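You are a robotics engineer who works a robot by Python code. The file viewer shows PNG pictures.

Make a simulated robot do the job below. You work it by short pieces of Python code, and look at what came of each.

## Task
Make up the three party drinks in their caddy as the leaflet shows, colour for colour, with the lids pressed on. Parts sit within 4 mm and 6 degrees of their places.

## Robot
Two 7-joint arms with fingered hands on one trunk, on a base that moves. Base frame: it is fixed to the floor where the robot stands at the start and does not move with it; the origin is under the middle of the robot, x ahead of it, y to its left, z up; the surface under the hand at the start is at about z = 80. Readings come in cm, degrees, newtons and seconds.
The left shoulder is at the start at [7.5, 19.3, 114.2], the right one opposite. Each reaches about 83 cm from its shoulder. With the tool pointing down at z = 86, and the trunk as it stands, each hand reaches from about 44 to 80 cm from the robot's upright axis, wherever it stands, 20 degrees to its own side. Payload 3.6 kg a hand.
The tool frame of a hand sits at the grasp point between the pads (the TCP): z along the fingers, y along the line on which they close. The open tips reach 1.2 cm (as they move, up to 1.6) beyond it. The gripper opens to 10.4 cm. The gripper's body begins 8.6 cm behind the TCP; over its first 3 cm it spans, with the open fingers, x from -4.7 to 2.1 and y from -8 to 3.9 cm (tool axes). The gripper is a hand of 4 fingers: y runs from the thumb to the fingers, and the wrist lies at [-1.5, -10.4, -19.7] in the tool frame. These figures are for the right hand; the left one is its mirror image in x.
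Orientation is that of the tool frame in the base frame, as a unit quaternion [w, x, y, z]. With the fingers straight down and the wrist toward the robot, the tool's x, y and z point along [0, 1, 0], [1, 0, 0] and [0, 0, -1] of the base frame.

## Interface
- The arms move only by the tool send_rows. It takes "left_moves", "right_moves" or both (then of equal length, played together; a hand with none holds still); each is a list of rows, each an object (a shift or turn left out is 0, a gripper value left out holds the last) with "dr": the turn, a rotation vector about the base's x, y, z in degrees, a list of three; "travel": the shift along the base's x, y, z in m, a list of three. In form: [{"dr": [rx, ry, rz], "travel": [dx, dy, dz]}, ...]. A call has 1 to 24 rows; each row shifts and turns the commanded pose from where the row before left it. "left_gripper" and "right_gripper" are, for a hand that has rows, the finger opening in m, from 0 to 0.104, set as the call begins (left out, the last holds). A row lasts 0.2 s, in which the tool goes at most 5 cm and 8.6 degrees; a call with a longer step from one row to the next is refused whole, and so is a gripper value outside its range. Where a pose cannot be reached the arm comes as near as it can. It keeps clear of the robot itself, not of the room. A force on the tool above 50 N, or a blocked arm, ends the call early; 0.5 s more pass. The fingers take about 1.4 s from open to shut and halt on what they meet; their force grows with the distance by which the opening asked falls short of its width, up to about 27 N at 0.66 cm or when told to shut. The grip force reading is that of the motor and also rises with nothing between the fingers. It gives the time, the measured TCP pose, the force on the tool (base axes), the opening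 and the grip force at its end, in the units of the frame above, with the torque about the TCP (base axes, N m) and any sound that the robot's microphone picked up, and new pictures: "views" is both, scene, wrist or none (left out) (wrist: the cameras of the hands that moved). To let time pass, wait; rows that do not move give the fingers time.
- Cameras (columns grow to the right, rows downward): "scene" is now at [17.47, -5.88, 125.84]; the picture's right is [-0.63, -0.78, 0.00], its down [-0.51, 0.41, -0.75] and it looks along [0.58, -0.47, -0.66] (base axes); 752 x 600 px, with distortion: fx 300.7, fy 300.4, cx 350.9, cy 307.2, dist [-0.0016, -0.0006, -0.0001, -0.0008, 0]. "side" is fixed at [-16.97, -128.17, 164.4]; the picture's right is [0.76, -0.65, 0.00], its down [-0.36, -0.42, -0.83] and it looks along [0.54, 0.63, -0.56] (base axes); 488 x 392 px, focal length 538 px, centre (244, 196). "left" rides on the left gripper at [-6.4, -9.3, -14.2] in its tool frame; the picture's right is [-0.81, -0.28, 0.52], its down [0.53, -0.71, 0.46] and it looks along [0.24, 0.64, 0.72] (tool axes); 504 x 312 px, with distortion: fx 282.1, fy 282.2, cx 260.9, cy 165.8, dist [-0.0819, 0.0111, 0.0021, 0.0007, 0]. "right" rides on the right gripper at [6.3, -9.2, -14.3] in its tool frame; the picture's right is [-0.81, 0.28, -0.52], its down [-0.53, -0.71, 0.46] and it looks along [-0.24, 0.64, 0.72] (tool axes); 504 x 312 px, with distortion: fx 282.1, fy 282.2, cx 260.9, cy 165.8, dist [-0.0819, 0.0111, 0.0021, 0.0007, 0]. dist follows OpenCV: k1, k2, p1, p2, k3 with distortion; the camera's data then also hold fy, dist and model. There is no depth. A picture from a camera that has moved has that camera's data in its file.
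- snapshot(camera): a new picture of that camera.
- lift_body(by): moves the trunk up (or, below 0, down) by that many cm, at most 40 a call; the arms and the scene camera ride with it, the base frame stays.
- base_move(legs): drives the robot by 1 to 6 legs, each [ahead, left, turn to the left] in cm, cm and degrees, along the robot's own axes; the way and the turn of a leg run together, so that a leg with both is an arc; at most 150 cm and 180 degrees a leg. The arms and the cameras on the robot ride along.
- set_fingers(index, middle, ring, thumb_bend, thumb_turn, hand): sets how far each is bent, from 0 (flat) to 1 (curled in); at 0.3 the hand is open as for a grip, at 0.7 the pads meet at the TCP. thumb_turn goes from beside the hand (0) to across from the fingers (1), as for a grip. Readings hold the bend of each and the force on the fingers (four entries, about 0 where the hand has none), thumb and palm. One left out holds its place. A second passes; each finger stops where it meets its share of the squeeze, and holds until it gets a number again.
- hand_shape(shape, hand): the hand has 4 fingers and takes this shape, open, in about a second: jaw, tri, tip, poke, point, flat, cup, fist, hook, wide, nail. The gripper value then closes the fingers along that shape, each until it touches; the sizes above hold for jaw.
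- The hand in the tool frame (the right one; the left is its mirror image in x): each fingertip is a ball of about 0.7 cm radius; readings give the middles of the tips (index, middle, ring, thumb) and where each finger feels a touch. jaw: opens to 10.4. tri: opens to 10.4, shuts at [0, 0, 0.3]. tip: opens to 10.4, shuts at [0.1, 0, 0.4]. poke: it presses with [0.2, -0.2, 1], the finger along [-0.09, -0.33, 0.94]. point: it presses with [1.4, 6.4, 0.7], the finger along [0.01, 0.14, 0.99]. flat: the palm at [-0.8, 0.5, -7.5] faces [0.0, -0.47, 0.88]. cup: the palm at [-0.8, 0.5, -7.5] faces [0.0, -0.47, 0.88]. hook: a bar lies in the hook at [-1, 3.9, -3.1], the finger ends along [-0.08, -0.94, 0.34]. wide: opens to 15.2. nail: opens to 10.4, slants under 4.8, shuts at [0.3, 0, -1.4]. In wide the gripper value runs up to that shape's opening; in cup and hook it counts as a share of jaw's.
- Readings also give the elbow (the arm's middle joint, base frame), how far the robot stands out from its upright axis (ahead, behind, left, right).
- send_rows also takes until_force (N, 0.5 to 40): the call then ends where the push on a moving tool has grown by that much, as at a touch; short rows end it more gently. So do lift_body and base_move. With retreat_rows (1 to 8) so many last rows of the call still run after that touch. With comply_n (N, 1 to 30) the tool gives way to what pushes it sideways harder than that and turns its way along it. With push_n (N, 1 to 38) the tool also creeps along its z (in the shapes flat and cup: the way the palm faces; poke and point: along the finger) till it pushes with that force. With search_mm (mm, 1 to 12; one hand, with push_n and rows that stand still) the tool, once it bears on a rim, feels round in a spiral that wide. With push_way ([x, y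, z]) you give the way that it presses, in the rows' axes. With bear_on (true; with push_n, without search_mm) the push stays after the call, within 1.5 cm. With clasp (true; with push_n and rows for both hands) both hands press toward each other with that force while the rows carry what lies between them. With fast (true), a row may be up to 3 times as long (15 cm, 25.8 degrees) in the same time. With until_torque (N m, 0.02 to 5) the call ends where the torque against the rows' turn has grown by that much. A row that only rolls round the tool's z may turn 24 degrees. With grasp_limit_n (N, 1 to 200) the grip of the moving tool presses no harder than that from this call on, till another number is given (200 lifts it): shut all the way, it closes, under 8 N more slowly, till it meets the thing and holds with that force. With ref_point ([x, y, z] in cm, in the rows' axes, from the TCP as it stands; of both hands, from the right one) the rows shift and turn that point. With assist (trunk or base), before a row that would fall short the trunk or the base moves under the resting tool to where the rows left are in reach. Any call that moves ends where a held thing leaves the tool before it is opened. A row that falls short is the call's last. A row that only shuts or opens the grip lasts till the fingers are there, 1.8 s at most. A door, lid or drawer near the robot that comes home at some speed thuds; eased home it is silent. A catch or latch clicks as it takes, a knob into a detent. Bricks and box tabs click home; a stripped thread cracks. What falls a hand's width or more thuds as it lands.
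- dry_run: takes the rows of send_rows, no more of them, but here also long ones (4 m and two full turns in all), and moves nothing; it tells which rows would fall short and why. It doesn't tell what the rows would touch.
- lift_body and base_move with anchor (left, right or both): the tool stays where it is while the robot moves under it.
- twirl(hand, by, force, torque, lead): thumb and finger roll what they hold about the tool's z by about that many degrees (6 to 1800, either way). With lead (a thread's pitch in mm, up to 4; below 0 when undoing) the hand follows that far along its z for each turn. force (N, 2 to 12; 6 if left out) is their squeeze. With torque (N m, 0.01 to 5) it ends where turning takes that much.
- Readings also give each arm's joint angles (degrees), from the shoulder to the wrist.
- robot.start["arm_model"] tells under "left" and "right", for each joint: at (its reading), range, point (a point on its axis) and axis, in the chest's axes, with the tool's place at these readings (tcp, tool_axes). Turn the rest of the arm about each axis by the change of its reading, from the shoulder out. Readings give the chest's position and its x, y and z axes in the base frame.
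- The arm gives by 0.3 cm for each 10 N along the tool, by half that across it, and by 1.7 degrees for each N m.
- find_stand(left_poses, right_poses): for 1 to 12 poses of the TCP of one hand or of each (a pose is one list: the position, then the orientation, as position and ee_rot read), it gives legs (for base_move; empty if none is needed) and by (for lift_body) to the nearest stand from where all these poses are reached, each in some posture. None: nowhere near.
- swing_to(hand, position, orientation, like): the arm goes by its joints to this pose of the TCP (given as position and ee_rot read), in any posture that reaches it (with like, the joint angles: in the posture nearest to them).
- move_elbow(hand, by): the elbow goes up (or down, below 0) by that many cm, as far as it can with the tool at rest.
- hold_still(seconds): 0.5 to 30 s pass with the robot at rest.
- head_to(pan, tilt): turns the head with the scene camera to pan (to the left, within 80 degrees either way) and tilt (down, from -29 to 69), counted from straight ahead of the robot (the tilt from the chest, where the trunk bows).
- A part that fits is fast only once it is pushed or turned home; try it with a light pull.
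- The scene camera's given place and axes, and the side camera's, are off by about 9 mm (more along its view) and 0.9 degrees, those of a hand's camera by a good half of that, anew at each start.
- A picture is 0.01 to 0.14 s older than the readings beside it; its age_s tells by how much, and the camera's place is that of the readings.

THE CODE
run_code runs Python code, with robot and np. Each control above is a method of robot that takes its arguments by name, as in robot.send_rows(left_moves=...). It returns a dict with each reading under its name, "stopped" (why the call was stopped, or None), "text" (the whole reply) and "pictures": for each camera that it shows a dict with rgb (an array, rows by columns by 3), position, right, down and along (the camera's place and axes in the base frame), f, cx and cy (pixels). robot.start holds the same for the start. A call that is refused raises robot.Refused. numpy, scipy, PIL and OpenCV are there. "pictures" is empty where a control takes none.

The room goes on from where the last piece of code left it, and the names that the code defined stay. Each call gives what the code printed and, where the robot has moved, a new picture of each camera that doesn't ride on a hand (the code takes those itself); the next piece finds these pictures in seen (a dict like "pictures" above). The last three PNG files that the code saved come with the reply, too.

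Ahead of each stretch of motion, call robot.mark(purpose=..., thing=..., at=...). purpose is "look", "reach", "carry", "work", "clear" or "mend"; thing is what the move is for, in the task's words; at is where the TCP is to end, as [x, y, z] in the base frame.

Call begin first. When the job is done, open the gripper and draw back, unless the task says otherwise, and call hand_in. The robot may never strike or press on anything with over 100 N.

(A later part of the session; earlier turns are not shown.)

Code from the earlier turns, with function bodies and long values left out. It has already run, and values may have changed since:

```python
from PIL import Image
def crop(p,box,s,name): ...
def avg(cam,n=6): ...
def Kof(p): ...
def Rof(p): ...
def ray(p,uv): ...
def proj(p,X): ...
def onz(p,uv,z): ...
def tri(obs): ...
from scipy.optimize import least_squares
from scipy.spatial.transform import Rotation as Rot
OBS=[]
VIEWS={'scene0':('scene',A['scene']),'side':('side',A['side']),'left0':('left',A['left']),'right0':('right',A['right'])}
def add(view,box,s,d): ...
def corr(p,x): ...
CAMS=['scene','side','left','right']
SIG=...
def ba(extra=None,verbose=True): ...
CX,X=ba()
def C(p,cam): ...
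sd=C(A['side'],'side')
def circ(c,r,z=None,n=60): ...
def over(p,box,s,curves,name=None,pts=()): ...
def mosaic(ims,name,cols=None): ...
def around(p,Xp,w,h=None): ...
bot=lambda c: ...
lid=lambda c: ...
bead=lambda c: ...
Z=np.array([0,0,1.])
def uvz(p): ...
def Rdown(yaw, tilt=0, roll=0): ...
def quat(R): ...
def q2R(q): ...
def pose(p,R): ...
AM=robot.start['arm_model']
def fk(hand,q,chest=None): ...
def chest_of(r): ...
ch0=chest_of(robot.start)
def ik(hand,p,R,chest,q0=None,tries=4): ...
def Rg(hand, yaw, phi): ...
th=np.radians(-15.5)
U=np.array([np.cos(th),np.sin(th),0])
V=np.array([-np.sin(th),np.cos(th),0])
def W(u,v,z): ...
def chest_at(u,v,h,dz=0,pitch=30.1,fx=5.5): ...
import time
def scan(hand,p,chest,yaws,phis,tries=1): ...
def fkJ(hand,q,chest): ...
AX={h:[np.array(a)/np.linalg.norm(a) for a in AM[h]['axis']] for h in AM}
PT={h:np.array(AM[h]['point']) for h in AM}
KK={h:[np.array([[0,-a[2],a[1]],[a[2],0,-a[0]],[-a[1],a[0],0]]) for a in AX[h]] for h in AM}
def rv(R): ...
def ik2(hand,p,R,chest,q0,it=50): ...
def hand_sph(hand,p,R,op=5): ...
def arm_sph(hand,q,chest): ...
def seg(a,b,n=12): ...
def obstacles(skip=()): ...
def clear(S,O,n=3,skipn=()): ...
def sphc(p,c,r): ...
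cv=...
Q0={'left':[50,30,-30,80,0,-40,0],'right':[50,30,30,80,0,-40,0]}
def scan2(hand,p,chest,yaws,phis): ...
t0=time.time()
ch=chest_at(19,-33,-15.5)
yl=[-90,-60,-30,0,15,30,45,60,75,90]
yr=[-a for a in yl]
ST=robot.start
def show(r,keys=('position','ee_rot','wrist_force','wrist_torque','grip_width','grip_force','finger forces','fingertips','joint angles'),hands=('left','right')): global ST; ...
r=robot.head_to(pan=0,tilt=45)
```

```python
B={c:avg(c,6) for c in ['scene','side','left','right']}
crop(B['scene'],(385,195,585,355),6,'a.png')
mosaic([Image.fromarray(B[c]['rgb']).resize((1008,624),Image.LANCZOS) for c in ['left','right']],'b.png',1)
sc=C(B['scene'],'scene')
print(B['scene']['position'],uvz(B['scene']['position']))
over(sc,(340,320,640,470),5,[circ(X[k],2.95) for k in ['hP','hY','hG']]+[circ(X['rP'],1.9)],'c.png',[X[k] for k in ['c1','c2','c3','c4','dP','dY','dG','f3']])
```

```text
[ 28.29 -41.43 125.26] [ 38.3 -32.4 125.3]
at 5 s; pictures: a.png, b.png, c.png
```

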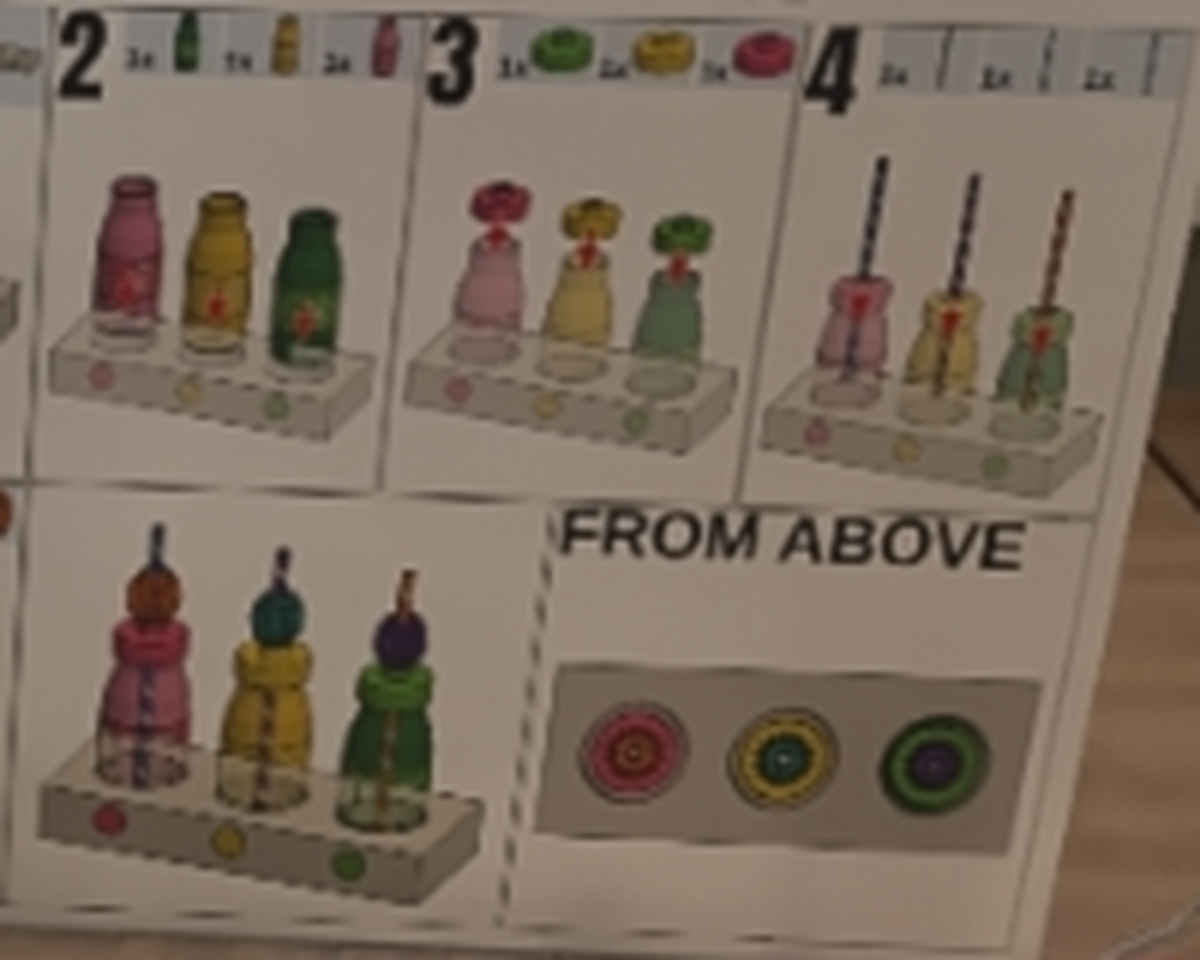

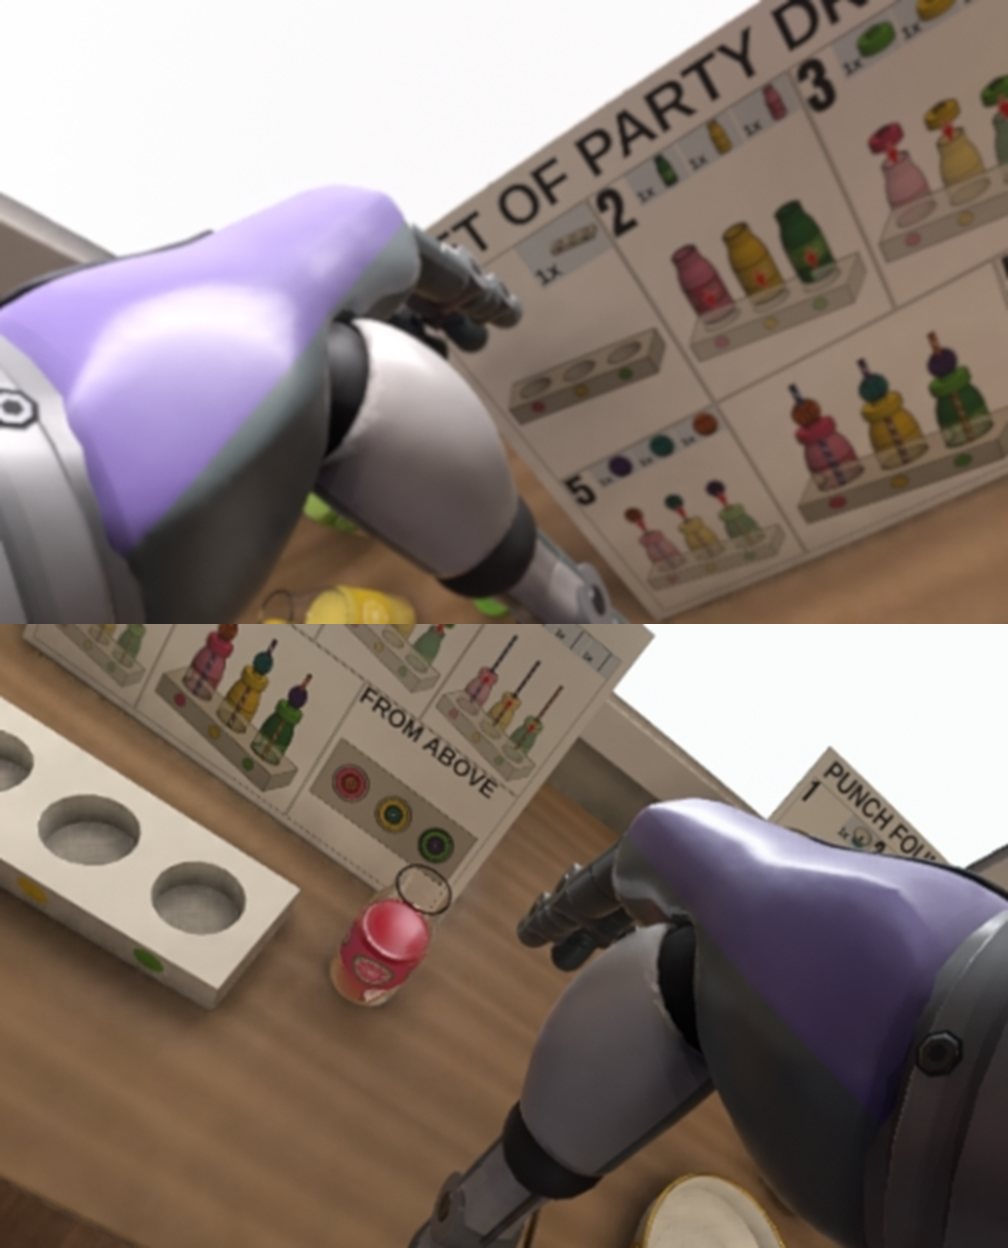

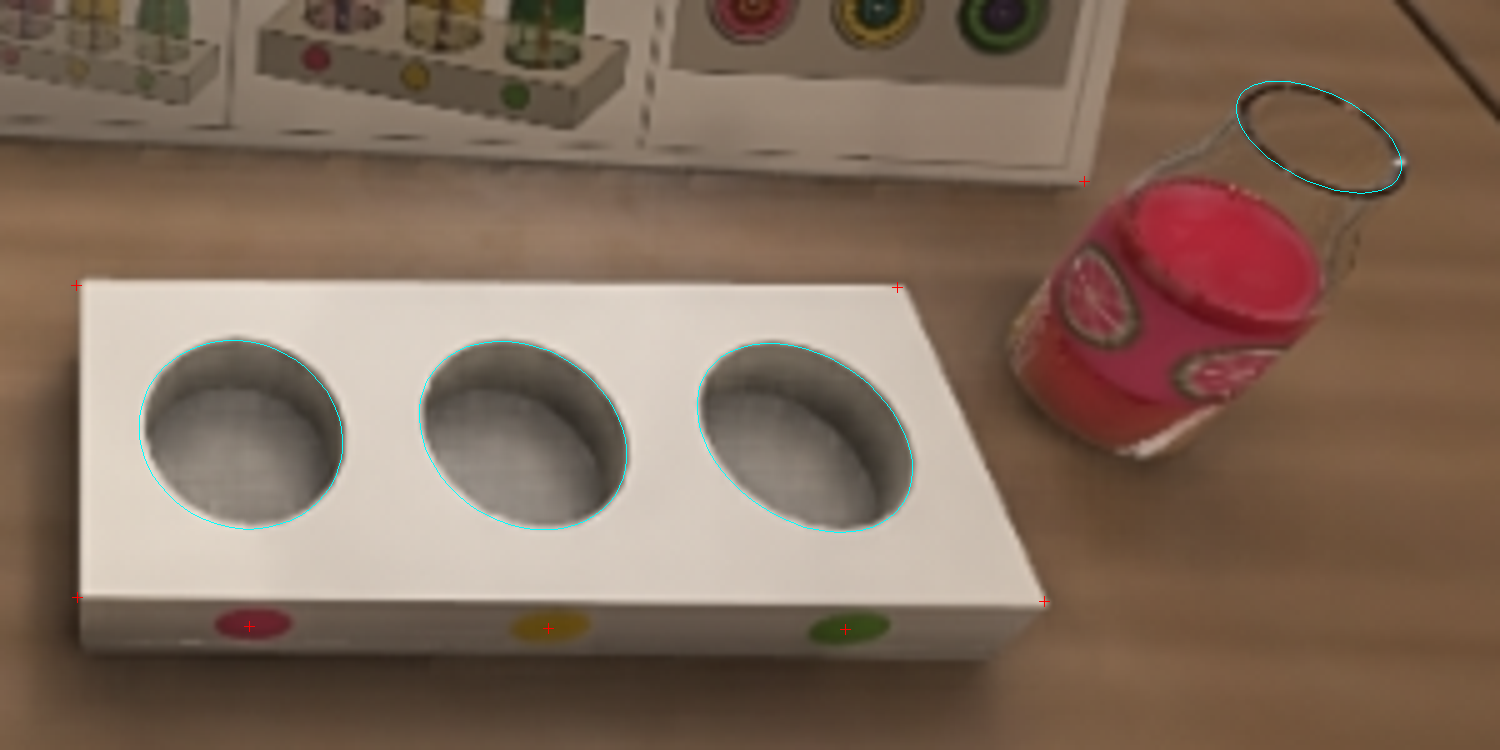

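```python
lf=C(B['left'],'left');rt=C(B['right'],'right');sd=C(B['side'],'side')
def sat(a,k=2.2,g=1.5):
    a=a.astype(float);w=np.array([a[...,i].mean() for i in range(3)]);bg=np.percentile(a.reshape(-1,3),70,axis=0);a=a/bg*200
    m=a.mean(2,keepdims=True);return np.clip(m+(a-m)*k,0,255).astype(np.uint8)
mosaic([Image.fromarray(sat(B['left']['rgb'][160:260,380:500])).resize((720,600),Image.LANCZOS),Image.fromarray(sat(B['scene']['rgb'][215:275,515:575])).resize((600,600),Image.LANCZOS)],'a.png')
over(sc,(155,220,305,410),6,[circ(X[k],.45) for k in ['bT','bO','bP','lG','sB_t','sO_t']]+[circ(X['rG'],1.9),circ(X['rY'],1.9)],'b.png',[X[k] for k in ['k1','k2','k3','k4','k5','k6','sB_b','sO_b','sP_b']])
over(rt,(0,60,260,210),6,[circ(X[k],2.95) for k in ['hP','hY','hG']]+[circ(X['rP'],1.9)],'c.png',[X[k] for k in ['c1','c2','c3','c4','dP','dY','dG','f3']])
```

```text
at 5 s; pictures: a.png, b.png, c.png
```

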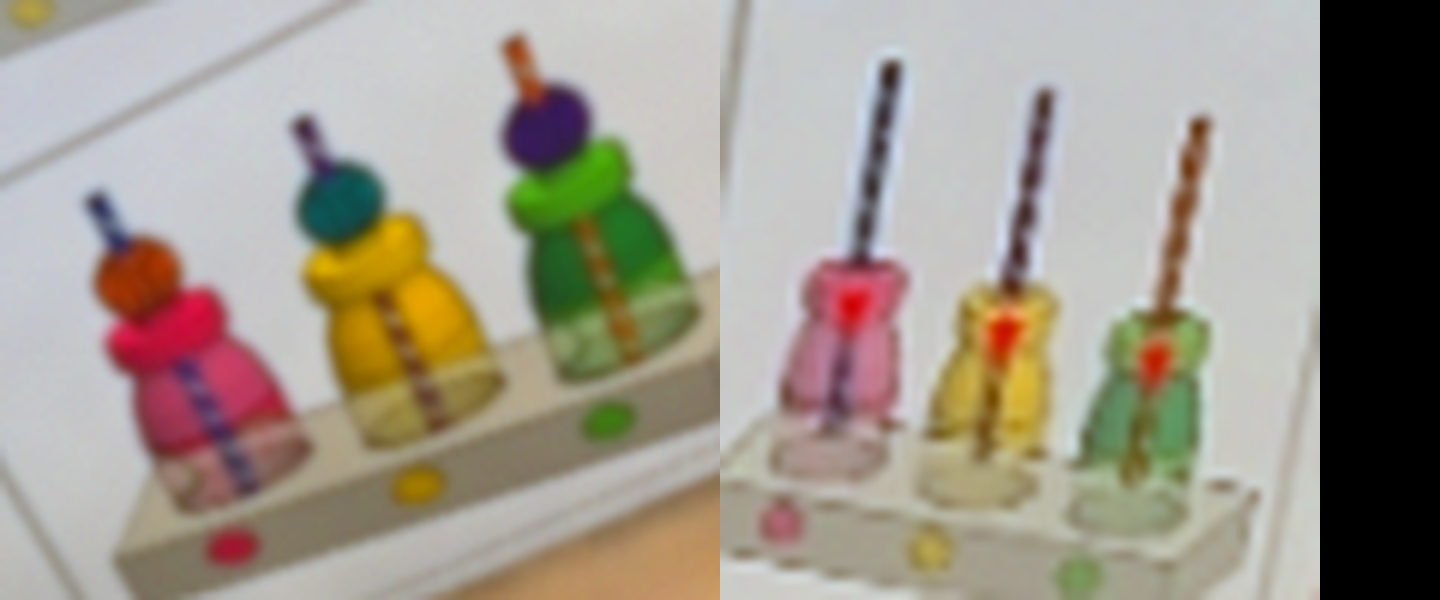

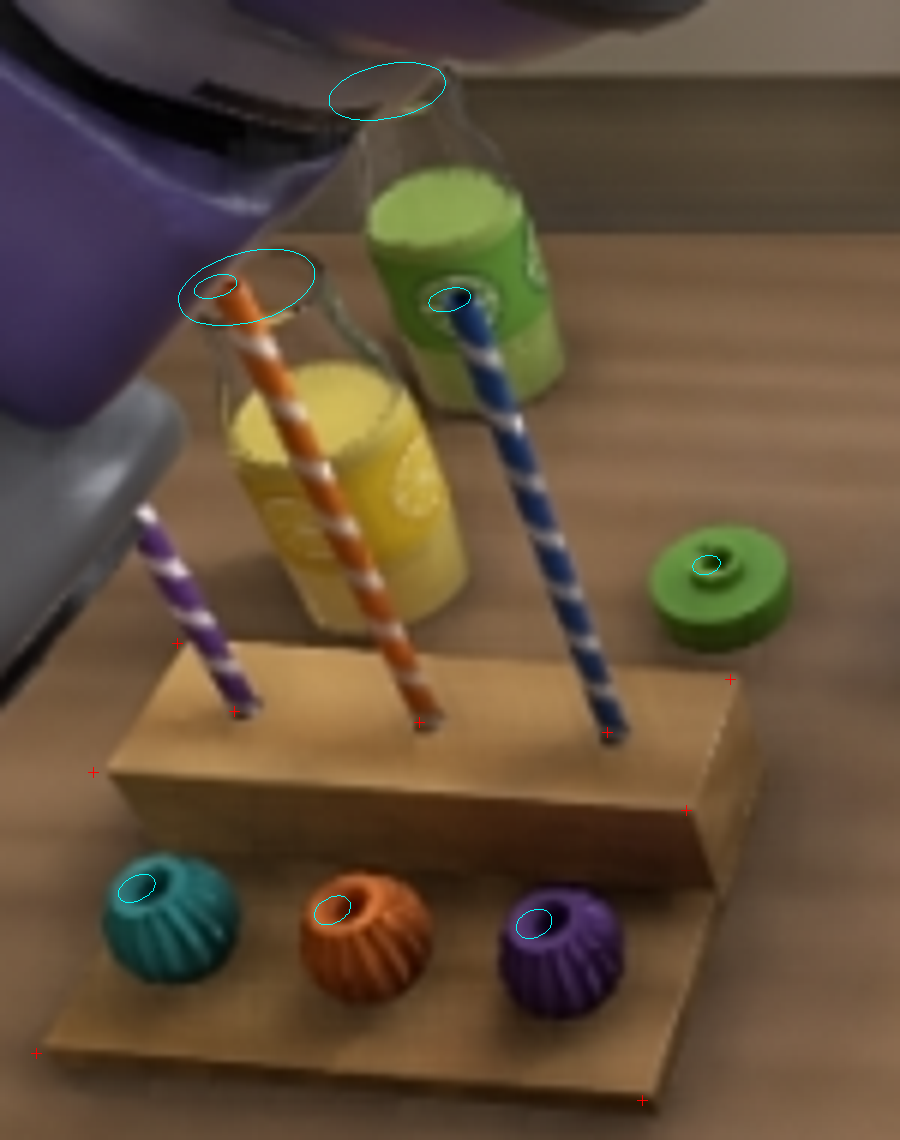

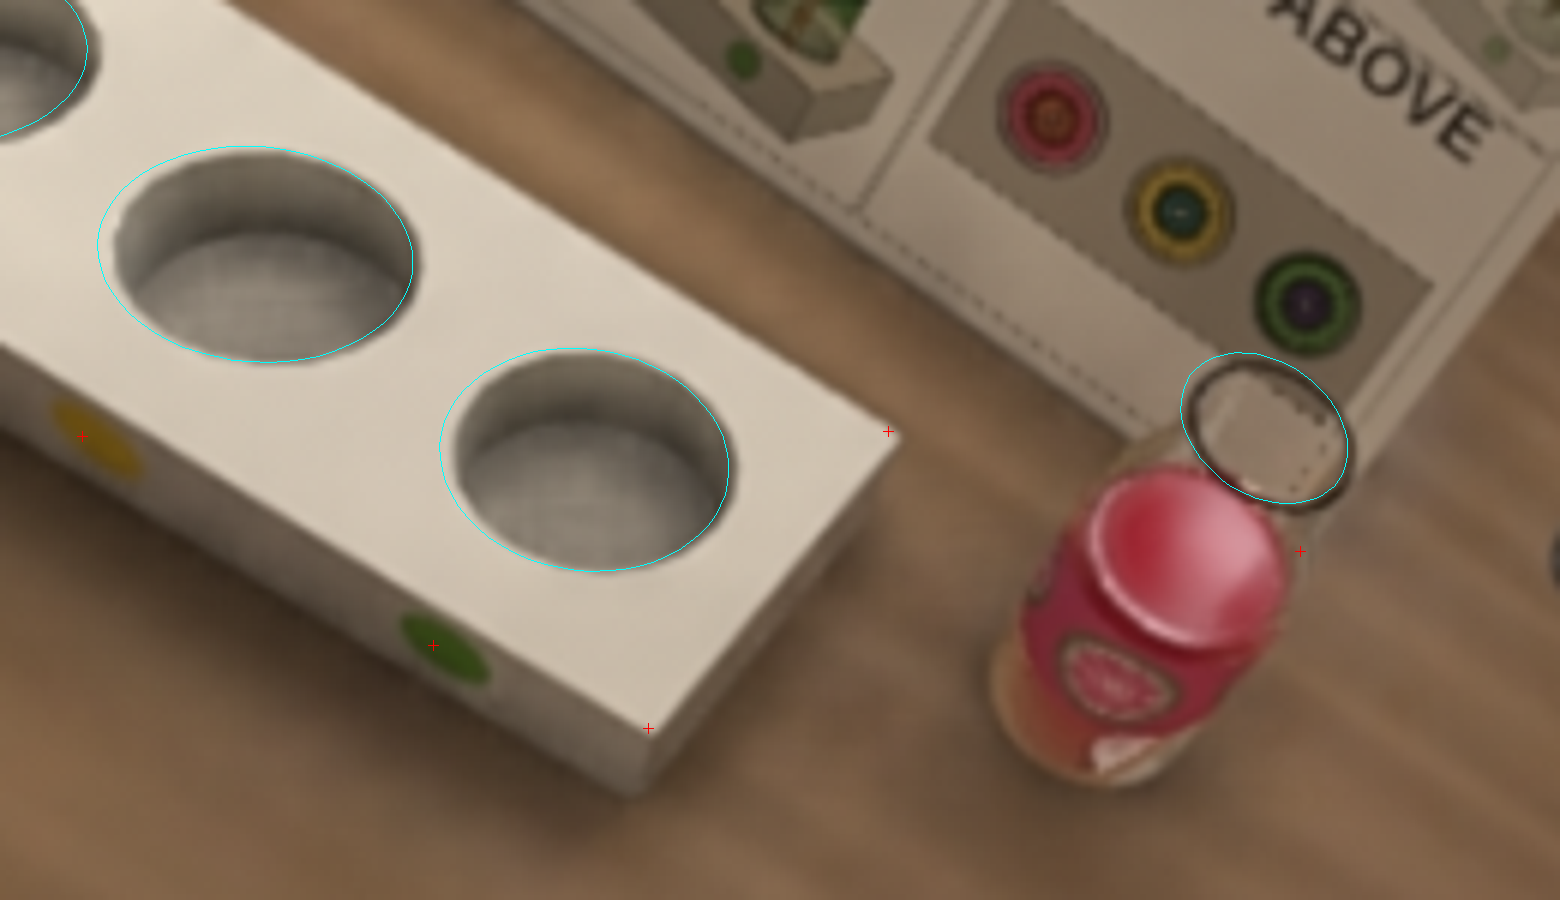

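```python
VIEWS.update({'scene1':('scene',B['scene']),'right1':('right',B['right']),'left1':('left',B['left'])})
add('scene1',(340,320),5,dict(hP=(245,432),hY=(526,433),hG=(806,436),c1=(81,597),c2=(81,280),c3=(905,286),c4=(1048,604),dP=(253,624),dY=(550,626),dG=(849,628),f3=(1085,187),rP=(1322,140),pd1=(316,58),pd3=(516,95)))
add('scene1',(155,220),6,dict(bT=(149,884),bO=(345,906),bP=(546,920),lG=(715,562),sB_t=(459,298),sO_t=(226,285),sB_b=(614,733),sO_b=(427,720),sP_b=(243,708),k2=(106,772),k3=(694,810),k4=(741,676),k5=(42,1046),k6=(655,1097)))
add('scene1',(385,195),6,dict(a1=(634,752),a2=(783,758),a3=(934,765)))
add('right1',(0,60),6,dict(hY=(268,257),hG=(597,461),c3=(901,437),c4=(652,736),dY=(97,440),dG=(445,649),rP=(1272,438),a1=(1052,117),a2=(1180,212),a3=(1307,303),pd3=(743,60),c4b=(636,797)))
add('side',(270,105),5,dict(a1=(377,785),a2=(430,846),a3=(486,911)))
add('side',(290,170),8,dict(pd1=(131,503),pd3=(229,675)))
add('left1',(380,160),6,dict(pd1=(233,547),pd3=(609,420)))
add('scene0',(385,215),7,dict(pd1=(156,327),pd3=(329,319)))
def centroid(p,Xp,test,w=20):
    b=around(p,Xp,2*w);a=p['rgb'][b[1]:b[3],b[0]:b[2]].astype(float);m=test(a)
    yy,xx=np.nonzero(m);return np.array([xx.mean()+b[0],yy.mean()+b[1]])
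CX,X=ba()
for k in ['hP','hY','hG','rP','rY','rG','lP','lY','lG','sP_t','sO_t','sB_t','bT','bO','bP','f0','f1','f3']: print(k,np.round([X[k]@U,X[k]@V,X[k][2]],2))
sc=C(B['scene'],'scene');lf=C(B['left'],'left');rt=C(B['right'],'right');sd=C(B['side'],'side')
def tips(r,h):
    R=q2R(r[h+'_ee_rot']);return [np.array(r[h+'_position'])+R@np.array(t) for t in r[h+'_fingertips']]
tl=tips(ST,'left');tr=tips(ST,'right')
mosaic([over(sc,(325,170,395,255),7,[sphc(sc,t,.7) for t in tl]),over(sd,(220,230,325,300),7,[sphc(sd,t,.7) for t in tr]),over(lf,(205,115,295,195),7,[sphc(lf,t,.7) for t in tl]),over(rt,(245,115,335,195),7,[sphc(rt,t,.7) for t in tr])],'a.png',2)
over(sc,(200,470,280,540),8,[circ(X['lP'],.45),circ(X['lP'],2.3,X['lP'][2]-.45),circ(X['lP'],2.3,80.2)],'b.png')
```

```text
scene [ 0.13 -0.15  0.63 -0.72  0.35 -0.19]
side [-0.03  0.28 -0.35  0.4   0.04 -0.5 ]
left [-0.11  0.06  0.42  0.46  0.23  0.07]
right [ 0.55  0.04 -0.06  0.13 -0.06 -0.33]
a1 [ 58.08 -74.82  85.85] [('scene1', [0.1, 0.1]), ('right1', [-0.2, -0.0]), ('side', [0.3, -0.1])]
a2 [ 56.69 -78.91  85.86] [('scene1', [0.1, 0.2]), ('right1', [-0.1, -0.1]), ('side', [0.2, -0.1])]
a3 [ 55.3 -83.   85.9] [('scene1', [0.1, 0.0]), ('right1', [-0.2, 0.1]), ('side', [0.2, -0.2])]
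bO [ 60.98 -26.95  84.36] [('scene0', [-0.3, 0.1]), ('side', [-0.6, -0.1]), ('right0', [1.2, 0.2]), ('scene1', [-0.2, 0.1])]
bP [ 59.14 -32.11  84.36] [('scene0', [-0.1, -0.1]), ('side', [-0.1, -0.1]), ('right0', [0.5, 0.2]), ('scene1', [-0.3, 0.1])]
bT [ 63.05 -21.84  84.39] [('scene0', [0.1, -0.2]), ('side', [0.1, 0.1]), ('right0', [1.8, 0.2]), ('left0', [-0.4, 0.9]), ('scene1', [-0.0, 0.1])]
c1 [ 44.91 -46.37  83.7 ] [('scene0', [-0.1, -0.0]), ('side', [-0.3, -0.2]), ('scene1', [0.2, -0.1])]
c2 [ 54.49 -48.99  83.71] [('scene0', [-0.2, -0.4]), ('side', [0.1, -0.1]), ('scene1', [0.1, 0.4])]
c3 [ 47.55 -74.1   83.72] [('scene0', [0.3, 0.2]), ('side', [0.5, 0.1]), ('scene1', [-0.2, 0.0]), ('right1', [-0.2, -0.0])]
c4 [ 37.98 -71.45  83.71] [('scene0', [0.2, 0.2]), ('side', [-0.4, 0.0]), ('scene1', [-0.1, -0.0]), ('right1', [0.3, -0.2])]
c4b [ 37.98 -71.42  80.36] [('side', [-0.3, 0.2]), ('right1', [0.1, -0.2])]
dG [ 39.19 -66.81  82.17] [('scene0', [-0.1, -0.0]), ('side', [0.2, -0.2]), ('right0', [0.0, 0.0]), ('scene1', [-0.0, -0.0]), ('right1', [-0.1, 0.1])]
dP [ 43.55 -50.94  82.16] [('scene0', [-0.1, 0.1]), ('side', [0.1, -0.2]), ('scene1', [0.1, 0.1])]
dY [ 41.39 -58.9   82.15] [('scene0', [-0.2, 0.1]), ('side', [0.3, -0.0]), ('scene1', [0.2, -0.1]), ('right1', [-0.2, 0.1])]
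f0 [ 64.5  -46.22  80.13] [('scene0', [-0.1, -0.0]), ('side', [-0.0, 0.3])]
f1 [ 78.63 -50.89 106.13] [('scene0', [-0.4, -0.3]), ('side', [-0.2, 0.1]), ('right0', [0.1, 0.3])]
f2 [ 65.37 -90.5  106.25] [('scene0', [-0.1, -0.3]), ('side', [-0.1, 0.2])]
f3 [ 51.21 -86.11  80.12] [('scene0', [0.0, 0.2]), ('side', [-0.4, 0.2]), ('scene1', [0.1, -0.7])]
hG [ 43.97 -68.14  83.71] [('scene0', [-0.0, 0.0]), ('side', [-0.2, 0.1]), ('right0', [-0.2, 0.1]), ('scene1', [0.1, -0.5]), ('right1', [-0.1, 0.1])]
hP [ 48.32 -52.29  83.71] [('scene0', [0.1, 0.2]), ('side', [-0.2, 0.0]), ('scene1', [0.0, -0.2])]
hY [ 46.17 -60.23  83.71] [('scene0', [0.1, 0.1]), ('side', [-0.2, -0.0]), ('scene1', [-0.0, -0.3]), ('right1', [0.0, 0.1])]
k1 [ 71.85 -21.87  84.76] [('scene0', [-0.1, -0.0]), ('right0', [0.2, -0.1]), ('left0', [0.0, 0.2])]
k2 [ 67.2  -20.25  84.74] [('scene0', [-0.4, -0.3]), ('side', [-0.2, 0.1]), ('right0', [-0.5, 0.4]), ('left0', [0.4, -0.4]), ('scene1', [-0.3, -0.3])]
k3 [ 61.48 -36.23  84.77] [('scene0', [0.3, -0.0]), ('side', [0.4, 0.1]), ('right0', [-0.6, -0.0]), ('scene1', [-0.0, -0.2])]
k4 [ 66.04 -37.87  84.77] [('scene0', [0.0, -0.1]), ('side', [0.2, 0.3]), ('scene1', [-0.2, 0.1])]
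k5 [ 61.06 -18.13  80.86] [('scene0', [0.4, -0.4]), ('side', [0.2, -0.8]), ('right0', [0.3, -0.3]), ('left0', [-0.4, 0.6]), ('scene1', [0.5, 0.5])]
k6 [ 55.46 -33.97  80.68] [('scene0', [0.3, 0.2]), ('side', [0.2, 0.2]), ('right0', [0.2, -0.1]), ('scene1', [-0.4, 0.0])]
lG [ 74.11 -37.19  81.85] [('scene0', [0.1, 0.4]), ('side', [0.0, -0.1]), ('right0', [0.5, -0.2]), ('scene1', [-0.2, 0.1])]
lP [ 42.08 -29.78  81.87] [('scene0', [-0.1, 0.4]), ('side', [-0.0, 0.1]), ('right0', [0.3, -0.0])]
lY [ 85.75 -12.43  81.85] [('scene0', [-0.1, 0.0]), ('side', [-0.4, 0.0]), ('left0', [0.1, -0.3])]
pd1 [ 61.54 -59.82  83.44] [('scene1', [-0.0, 0.3]), ('side', [-0.1, -0.3]), ('left1', [0.1, -0.2]), ('scene0', [-0.0, 0.0])]
pd3 [ 58.84 -66.6   82.38] [('scene1', [-0.5, 0.1]), ('right1', [-0.5, -0.1]), ('side', [0.5, -0.1]), ('left1', [0.6, -0.3]), ('scene0', [-0.4, 0.2])]
rG [ 88.94 -29.46  92.59] [('scene0', [-0.1, -0.3]), ('side', [-0.1, 0.4])]
rP [ 44.54 -80.97  92.58] [('scene0', [0.6, 0.6]), ('side', [0.0, -0.0]), ('scene1', [-0.0, -0.1]), ('right1', [0.1, -0.4])]
rY [ 78.26 -25.95  92.6 ] [('scene0', [1.1, -0.4]), ('side', [0.3, -0.4]), ('left0', [-0.3, 0.6])]
sB_b [ 64.86 -34.22  84.76] [('scene0', [0.2, -0.3]), ('side', [0.2, -0.2]), ('right0', [-0.8, 0.1]), ('scene1', [0.1, -0.2])]
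sB_t [ 64.81 -34.18 100.24] [('scene0', [-0.1, 0.3]), ('side', [-0.1, -0.0]), ('right0', [0.3, -0.2]), ('scene1', [0.1, 0.1])]
sO_b [ 66.71 -29.01  84.77] [('scene0', [0.1, -0.2]), ('side', [0.4, 0.1]), ('right0', [-0.6, -0.0]), ('scene1', [0.1, 0.0])]
sO_t [ 66.72 -29.01 100.25] [('scene0', [-0.1, -0.1]), ('side', [-0.1, 0.2]), ('right0', [0.1, -0.0]), ('scene1', [0.0, 0.1])]
sP_b [ 68.57 -23.83  84.76] [('scene0', [0.4, -0.0]), ('side', [0.1, -0.2]), ('right0', [-0.8, -0.1]), ('left0', [-0.1, -0.3]), ('scene1', [0.1, 0.1])]
sP_t [ 68.54 -23.86 100.09] [('scene0', [-0.1, 0.3]), ('side', [-0.3, 0.3]), ('left0', [-0.0, -0.3])]
hP [ 60.54 -37.47  83.71]
hY [ 60.58 -45.71  83.71]
hG [ 60.58 -53.91  83.71]
rP [ 64.56 -66.12  92.58]
rY [82.35 -4.09 92.6 ]
rG [93.58 -4.62 92.59]
lP [ 48.5  -17.45  81.87]
lY [85.96 10.94 81.85]
lG [ 81.35 -16.04  81.85]
sP_t [ 72.42  -4.68 100.09]
sO_t [ 72.05 -10.12 100.25]
sB_t [ 71.59 -15.62 100.24]
bT [66.59 -4.2  84.39]
bO [65.97 -9.67 84.36]
bP [ 65.57 -15.14  84.36]
f0 [ 74.5  -27.31  80.13]
f1 [ 89.37 -28.03 106.13]
f3 [ 72.36 -69.29  80.12]
at 5 s; pictures: a.png, b.png
```

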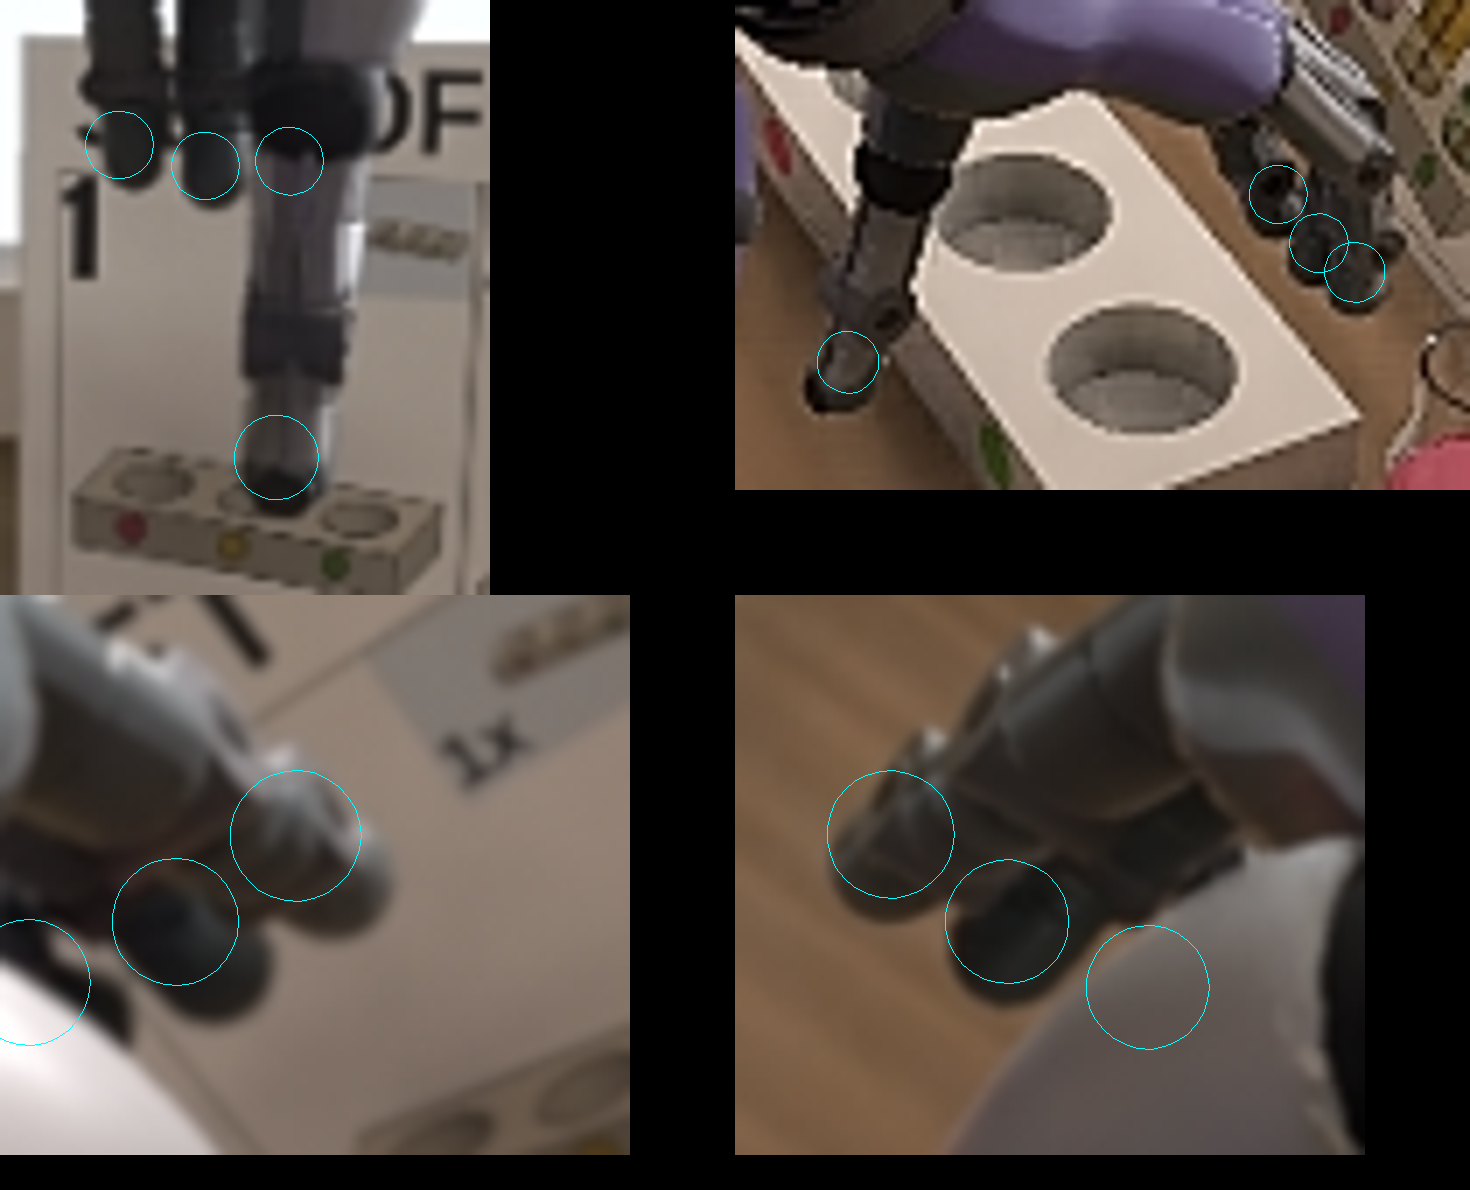

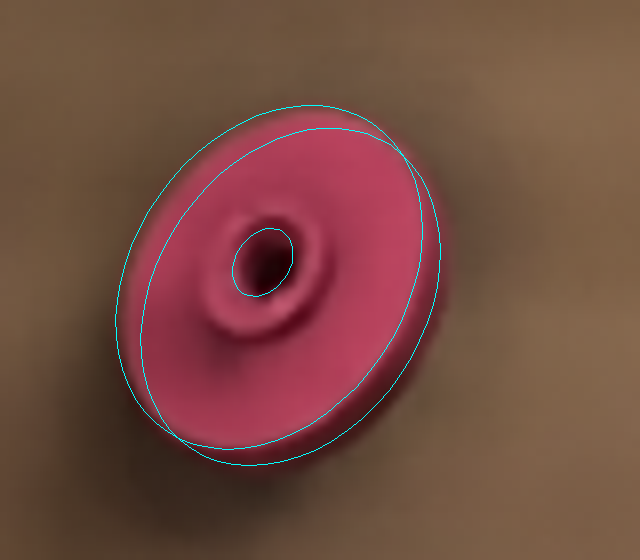

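```python
TIPOBS=[]
def addtip(view,box,s,r,h,d):
    for i,(u,v) in d.items(): TIPOBS.append((view,h,i,np.array(r[h+'_position']),q2R(r[h+'_ee_rot']),np.array(r[h+'_fingertips'][i]),np.array([box[0]+u/s-.5,box[1]+v/s-.5])))
VIEWS['side1']=('side',B['side'])
addtip('left1',(205,115),7,ST,'left',{0:(330,282),1:(212,367)})
addtip('right1',(245,115),7,ST,'right',{0:(155,267),1:(272,350)})
addtip('scene1',(325,170),7,ST,'left',{2:(127,157),1:(212,177),3:(284,478)})
addtip('side1',(220,230),7,ST,'right',{0:(621,286),1:(583,256),2:(544,208),3:(100,384)})
add('scene1',(200,470),8,dict(lP=(267,267)))
def ba(verbose=True,detail=False):
    names=sorted({k for v,k,uv in OBS if sum(1 for a,b,c in OBS if b==k)>=2})
    X0=[tri([(VIEWS[v][1],uv) for v,k,uv in OBS if k==n])[0] for n in names]
    def tipres(cx,o):
        out=[]
        for v,h,i,p,R,t,uv in TIPOBS:
            off=np.array([0,o[0],o[1]]) if i<3 else np.array([0,o[2],o[3]])
            out.append(proj(corr(VIEWS[v][1],cx[VIEWS[v][0]]),p+R@(t+off))[0]-uv)
        return np.array(out)
    def res(x):
        cx={c:x[6*i:6*i+6] for i,c in enumerate(CAMS)}
        X=dict(zip(names,x[28:].reshape(-1,3)))
        r=[cx[c]/SIG[c] for c in CAMS]+[x[24:28]/.5,tipres(cx,x[24:28]).ravel()/.8]
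        for v,(c,p) in VIEWS.items():
            o=[(k,uv) for vv,k,uv in OBS if vv==v and k in X]
            if not o: continue
            r.append(((proj(corr(p,cx[c]),[X[k] for k,uv in o])-np.array([uv for k,uv in o]))/.5).ravel())
        for grp in [['hP','hY','hG','c1','c2','c3','c4'],['sP_b','sO_b','sB_b','k1','k2','k3','k4'],['lP','lY','lG'],['rP','rY','rG'],['bT','bO','bP'],['f0','f3']]:
            z=np.array([X[k][2] for k in grp if k in X]); r.append((z-z.mean())/.05)
        return np.concatenate(r)
    s=least_squares(res,np.concatenate([np.zeros(28),np.ravel(X0)]),loss='soft_l1',f_scale=2)
    cx={c:s.x[6*i:6*i+6] for i,c in enumerate(CAMS)};X=dict(zip(names,s.x[28:].reshape(-1,3)))
    if verbose:
        for c in CAMS: print(c,np.round(cx[c],2))
        print('tip off',np.round(s.x[24:28],2),'res',np.round(tipres(cx,s.x[24:28]),1).tolist(),'cost',s.cost)
        for n in names:
            e=[(v,np.round(proj(corr(VIEWS[v][1],cx[VIEWS[v][0]]),X[n])[0]-uv,1).tolist()) for v,k,uv in OBS if k==n]
            e=[a for a in e if max(abs(np.array(a[1])))>.9]
            if e: print(n,e)
    return cx,X
CX,X=ba()
def uv2(p): p=np.array(p);return np.round([p@U,p@V,p[2]],2)
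for k in ['hP','hY','hG','rP','rY','rG','lP','lY','lG','sP_t','sO_t','sB_t','sP_b','sO_b','sB_b','bT','bO','bP','f0','f1','f3','c4b','k5','k6']: print(k,uv2(X[k]))
```

```text
scene [-0.04 -0.18  0.65 -0.67  0.31 -0.21]
side [-0.09  0.13 -0.29  0.44  0.04 -0.55]
left [-0.33 -0.19  0.38  0.74  0.18 -0.24]
right [ 0.37  0.03 -0.08  0.07 -0.14 -0.35]
tip off [-0.22  0.21 -0.37  0.22] res [[-0.1, -0.3], [-0.5, -0.3], [-0.2, -0.2], [-0.2, 0.3], [-0.2, 0.2], [-0.0, 0.3], [0.2, 0.3], [-11.9, -11.2], [-0.6, 0.1], [10.0, 11.1], [0.2, -0.7]] cost 153.12079074183893
bO [('right0', [1.3, 0.2])]
bT [('right0', [2.0, 0.2])]
rY [('scene0', [1.1, -0.5])]
hP [ 60.54 -37.34  83.69]
hY [ 60.58 -45.58  83.69]
hG [ 60.57 -53.78  83.69]
rP [ 64.55 -65.99  92.57]
rY [82.36 -4.   92.58]
rG [93.58 -4.53 92.57]
lP [ 48.47 -17.34  81.85]
lY [85.96 11.04 81.83]
lG [ 81.35 -15.92  81.84]
sP_t [ 72.48  -4.6  100.12]
sO_t [ 72.06 -10.   100.24]
sB_t [ 71.59 -15.5  100.22]
sP_b [72.44 -4.53 84.75]
sO_b [ 72.04 -10.02  84.76]
sB_b [ 71.64 -15.52  84.76]
bT [66.59 -4.09 84.39]
bO [65.96 -9.56 84.36]
bP [ 65.56 -15.02  84.36]
f0 [ 74.5  -27.19  80.11]
f1 [ 89.39 -27.92 106.12]
f3 [ 72.34 -69.18  80.1 ]
c4b [ 55.68 -58.55  80.37]
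k5 [63.68 -1.03 80.85]
k6 [ 62.52 -17.79  80.67]
at 5 s; pictures: none, as the robot has not moved
```

```python
TIPOBS=[t for t in TIPOBS if t[0]!='side1']
addtip('side1',(220,230),7,ST,'right',{2:(621,286),1:(583,256),0:(544,208),3:(100,384)})
CX,X=ba()
for k in ['hP','hY','hG','rP','rY','rG','lP','lY','lG']: print(k,uv2(X[k]))
from scipy.spatial.transform import Slerp
from scipy.interpolate import PchipInterpolator
H0=-15.5
def G(hand,yaw,phi): return Rg(hand,yaw+H0,phi)
CMD={h:(np.array(ST[h+'_position']),q2R(ST[h+'_ee_rot'])) for h in ('left','right')}
def path(start,wps,step=4.0,dstep=7.5,n=None,ease=True):
    # smooth path through waypoints [(p,R)], gives poses
    ps=np.array([start[0]]+[w[0] for w in wps],float);Rs=Rot.from_matrix([start[1]]+[w[1] for w in wps])
    L=np.maximum(np.linalg.norm(np.diff(ps,axis=0),axis=1)/step,np.degrees((Rs[1:]*Rs[:-1].inv()).magnitude())/dstep);L=np.maximum(L,1e-3)
    s=np.r_[0,np.cumsum(L)];loc=ps@np.array([U,V,Z]).T
    f=PchipInterpolator(s,loc);sl=Slerp(s,Rs)
    N=n or max(1,int(np.ceil(s[-1]))+(2 if ease and s[-1]>1 else 0))
    while True:
        w=np.ones(N)
        if ease and N>=4: w[0]=.5;w[-1]=.35;w[-2]=.75
        t=np.minimum(np.cumsum(w)/w.sum()*s[-1],s[-1])
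        out=list(zip(f(t)@np.array([U,V,Z]),sl(t).as_matrix()))
        rw=rows(start,out)
        if n or (max(np.linalg.norm(a['travel']) for a in rw)<.0495 and max(np.linalg.norm(a['dr']) for a in rw)<8.5): return out
        N+=1
def rows(start,poses):
    p,R=start;o=[]
    for p2,R2 in poses:
        o.append({'travel':[float(a) for a in (p2-p)/100],'dr':[float(a) for a in np.degrees(Rot.from_matrix(R2@R.T).as_rotvec())]});p,R=p2,R2
    return o
def check(hand,poses,O,op=6,q=None,held=None,skipn=(),every=1):
    ch=chest_of(ST);q=ST[hand+'_joint angles'] if q is None else q;worst=[]
    for i,(p,R) in enumerate(poses):
        q,e,m=ik2(hand,p,R,ch,q,it=14)
        S=hand_sph(hand,p,R,op)+arm_sph(hand,q,ch)+(held(p,R) if held else [])
        if i%every==0 or i==len(poses)-1: print(i,uvz(p),'err %.1f marg %d'%(e,m),np.round(q).astype(int).tolist(),'elb',uvz(S[len(hand_sph(hand,p,R))+3][0]),clear(S,O,2,skipn))
    return q
def go(left=None,right=None,**kw):
    a={}
    if left is not None: a['left_moves']=rows(CMD['left'],left)
    if right is not None: a['right_moves']=rows(CMD['right'],right)
    r=robot.send_rows(**a,**kw)
    for h,ps in (('left',left),('right',right)):
        if ps is None: continue
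        mp,mR=np.array(r[h+'_position']),q2R(r[h+'_ee_rot'])
        if r['stopped'] or 'push_n' in kw or 'comply_n' in kw: CMD[h]=(mp,mR)
        else: CMD[h]=ps[-1]
        print(h,'off plan uvz',uv2(mp-ps[-1][0]),'deg',np.round(np.degrees(rv(mR@ps[-1][1].T)),1))
    show(r,keys=('wrist_force','wrist_torque','grip_width','grip_force','finger forces','fingertips','joint angles'),hands=[h for h,ps in (('left',left),('right',right)) if ps is not None])
    ex=[l for l in r['text'].split('\n') if not l.startswith(('left_','right_','time','trunk','robot x','stands','chest','head')) or 'touch' in l]
    if ex: print(ex)
    return r
def dry(left=None,right=None):
    a={}
    if left is not None: a['left_moves']=rows(CMD['left'],left)
    if right is not None: a['right_moves']=rows(CMD['right'],right)
    print(robot.dry_run(**a)['text'])
def mark(purpose,thing,p): robot.mark(purpose=purpose,thing=thing,at=[round(float(a),1) for a in p])
RR=G('right',30,30);RL=G('left',5,30)
pr=path(CMD['right'],[(X['rP']+Z*4.5,RR)]);check('right',pr,obstacles(),every=2);dry(right=pr)
pl=path(CMD['left'],[(W(77,-18,108),G('left',3,15)),(X['rY']+Z*9+V*0,RL),(X['rY']+Z*4.5,RL),(X['rY']-Z*1.0,RL)]);check('left',pl,obstacles(['rY']));dry(left=pl)
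```

```text
scene [-0.05 -0.17  0.65 -0.68  0.3  -0.21]
side [-0.19  0.14 -0.25  0.44  0.   -0.52]
left [-0.32 -0.22  0.37  0.77  0.19 -0.28]
right [ 0.36  0.01 -0.09  0.1  -0.14 -0.34]
tip off [-0.17  0.24 -0.41  0.2 ] res [[-0.1, -0.4], [-0.4, -0.4], [-0.1, -0.3], [-0.3, 0.2], [-0.1, 0.2], [0.0, 0.4], [0.2, 0.3], [-0.5, 0.0], [-0.1, 0.1], [-0.4, 0.0], [0.2, -0.7]] cost 58.058593128497016
bO [('right0', [1.3, 0.2])]
bT [('right0', [2.0, 0.2])]
rY [('scene0', [1.1, -0.5])]
hP [ 60.53 -37.33  83.7 ]
hY [ 60.57 -45.58  83.7 ]
hG [ 60.56 -53.78  83.7 ]
rP [ 64.53 -65.98  92.57]
rY [82.34 -4.01 92.59]
rG [93.56 -4.53 92.58]
lP [ 48.47 -17.34  81.84]
lY [85.95 11.04 81.82]
lG [ 81.35 -15.92  81.83]
0 [ 50.3 -70.2 104.7] err 0.0 marg 6 [-20, 64, 89, 138, 93, -92, 22] elb [ 18.8 -81.2 106.9] [(13.6, 'rP', 'f'), (20.1, 'table', 'elbow')]
2 [ 55.  -68.8 102.2] err 0.0 marg 16 [-19, 70, 76, 127, 98, -81, 13] elb [ 21.5 -82.2 108.3] [(8.6, 'rP', 'f'), (21.1, 'leaf', 'f')]
4 [ 59.6 -67.4  99.7] err 0.0 marg 30 [-16, 79, 59, 113, 109, -71, 0] elb [ 25.6 -83.  110.5] [(4.1, 'rP', 'f'), (15.4, 'leaf', 'f')]
6 [ 63.7 -66.2  97.5] err 0.0 marg 34 [-15, 92, 44, 98, 129, -62, -18] elb [ 30.9 -82.9 114.8] [(2.5, 'rP', 'f'), (10.4, 'leaf', 'f2')]
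7 [ 64.5 -66.   97.1] err 0.0 marg 29 [-20, 95, 46, 95, 134, -61, -23] elb [ 32.1 -82.7 115.6] [(2.6, 'rP', 'f'), (9.4, 'leaf', 'f2')]
every row is in reach
right fingertips at the last pose, as now bent (base frame): [[50.0, -78.7, 97.1], [50.5, -80.1, 96.2], [50.9, -81.7, 95.7], [38.8, -82.2, 96.9]]
0 [ 75.7 -31.5 107.2] err 0.0 marg 20 [126, 22, -75, 97, 63, -95, 71] elb [ 55.9  -3.7 118.2] [(7.9, 'leaf', 'f'), (15.6, 'sB', 'f')]
1 [ 75.9 -27.8 107.7] err 0.0 marg 26 [129, 31, -78, 101, 67, -88, 71] elb [ 54.    0.6 119.3] [(8.1, 'leaf', 'f'), (13.1, 'sB', 'f')]
2 [ 76.2 -24.2 107.9] err 0.0 marg 30 [129, 38, -77, 103, 69, -84, 69] elb [ 52.    4.  118.8] [(8.5, 'leaf', 'f'), (10.4, 'sB', 't')]
3 [ 76.6 -20.7 108. ] err 0.0 marg 34 [127, 45, -75, 104, 71, -81, 66] elb [ 50.1   6.8 117.8] [(8.2, 'sB', 't'), (9.9, 'leaf', 'f')]
4 [ 77.1 -17.3 108. ] err 0.0 marg 37 [124, 50, -73, 104, 74, -77, 62] elb [ 48.1   9.1 116.7] [(6.8, 'sB', 't'), (9.6, 'sO', 't')]
5 [ 78.2 -13.5 107.4] err 0.0 marg 42 [121, 55, -70, 100, 77, -73, 55] elb [ 46.3  10.8 115.4] [(6.5, 'sB', 't'), (7.0, 'sO', 't')]
6 [ 79.8  -9.4 106.2] err 0.0 marg 47 [117, 58, -68, 94, 81, -68, 47] elb [ 44.9  11.9 114.2] [(5.8, 'sO', 't'), (7.4, 'sP', 't')]
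7 [ 81.4  -6.  104.4] err 0.0 marg 51 [113, 60, -66, 88, 85, -64, 39] elb [ 44.1  12.4 113. ] [(5.6, 'sP', 't'), (6.5, 'sO', 't')]
8 [ 82.3  -4.1 102.3] err 0.0 marg 55 [108, 60, -64, 84, 88, -60, 34] elb [ 43.7  12.7 111.8] [(5.2, 'sP', 't'), (7.5, 'sO', 't')]
9 [82.3 -4.  99.4] err 0.0 marg 59 [104, 61, -63, 83, 88, -56, 33] elb [ 43.3  12.8 110.5] [(4.5, 'sP', 't2'), (7.0, 'rG', 'f')]
10 [82.3 -4.  95.6] err 0.0 marg 60 [99, 61, -64, 83, 88, -51, 32] elb [ 42.9  12.8 109.1] [(4.0, 'sP', 't2'), (5.0, 'rG', 'f')]
11 [82.3 -4.  92.9] err 0.0 marg 61 [96, 60, -63, 83, 87, -48, 31] elb [ 42.8  12.6 108. ] [(3.9, 'sP', 'thb'), (4.2, 'rG', 'f')]
12 [82.3 -4.  91.6] err 0.0 marg 61 [94, 60, -63, 82, 86, -47, 30] elb [ 42.7  12.5 107.4] [(3.9, 'sP', 'thb'), (4.0, 'rG', 'f2')]
every row is in reach
left fingertips at the last pose, as now bent (base frame): [[83.8, -27.6, 91.7], [84.2, -26.2, 90.8], [84.6, -24.6, 90.3], [72.4, -24.9, 91.5]]
at 5 s; pictures: scene, side
```

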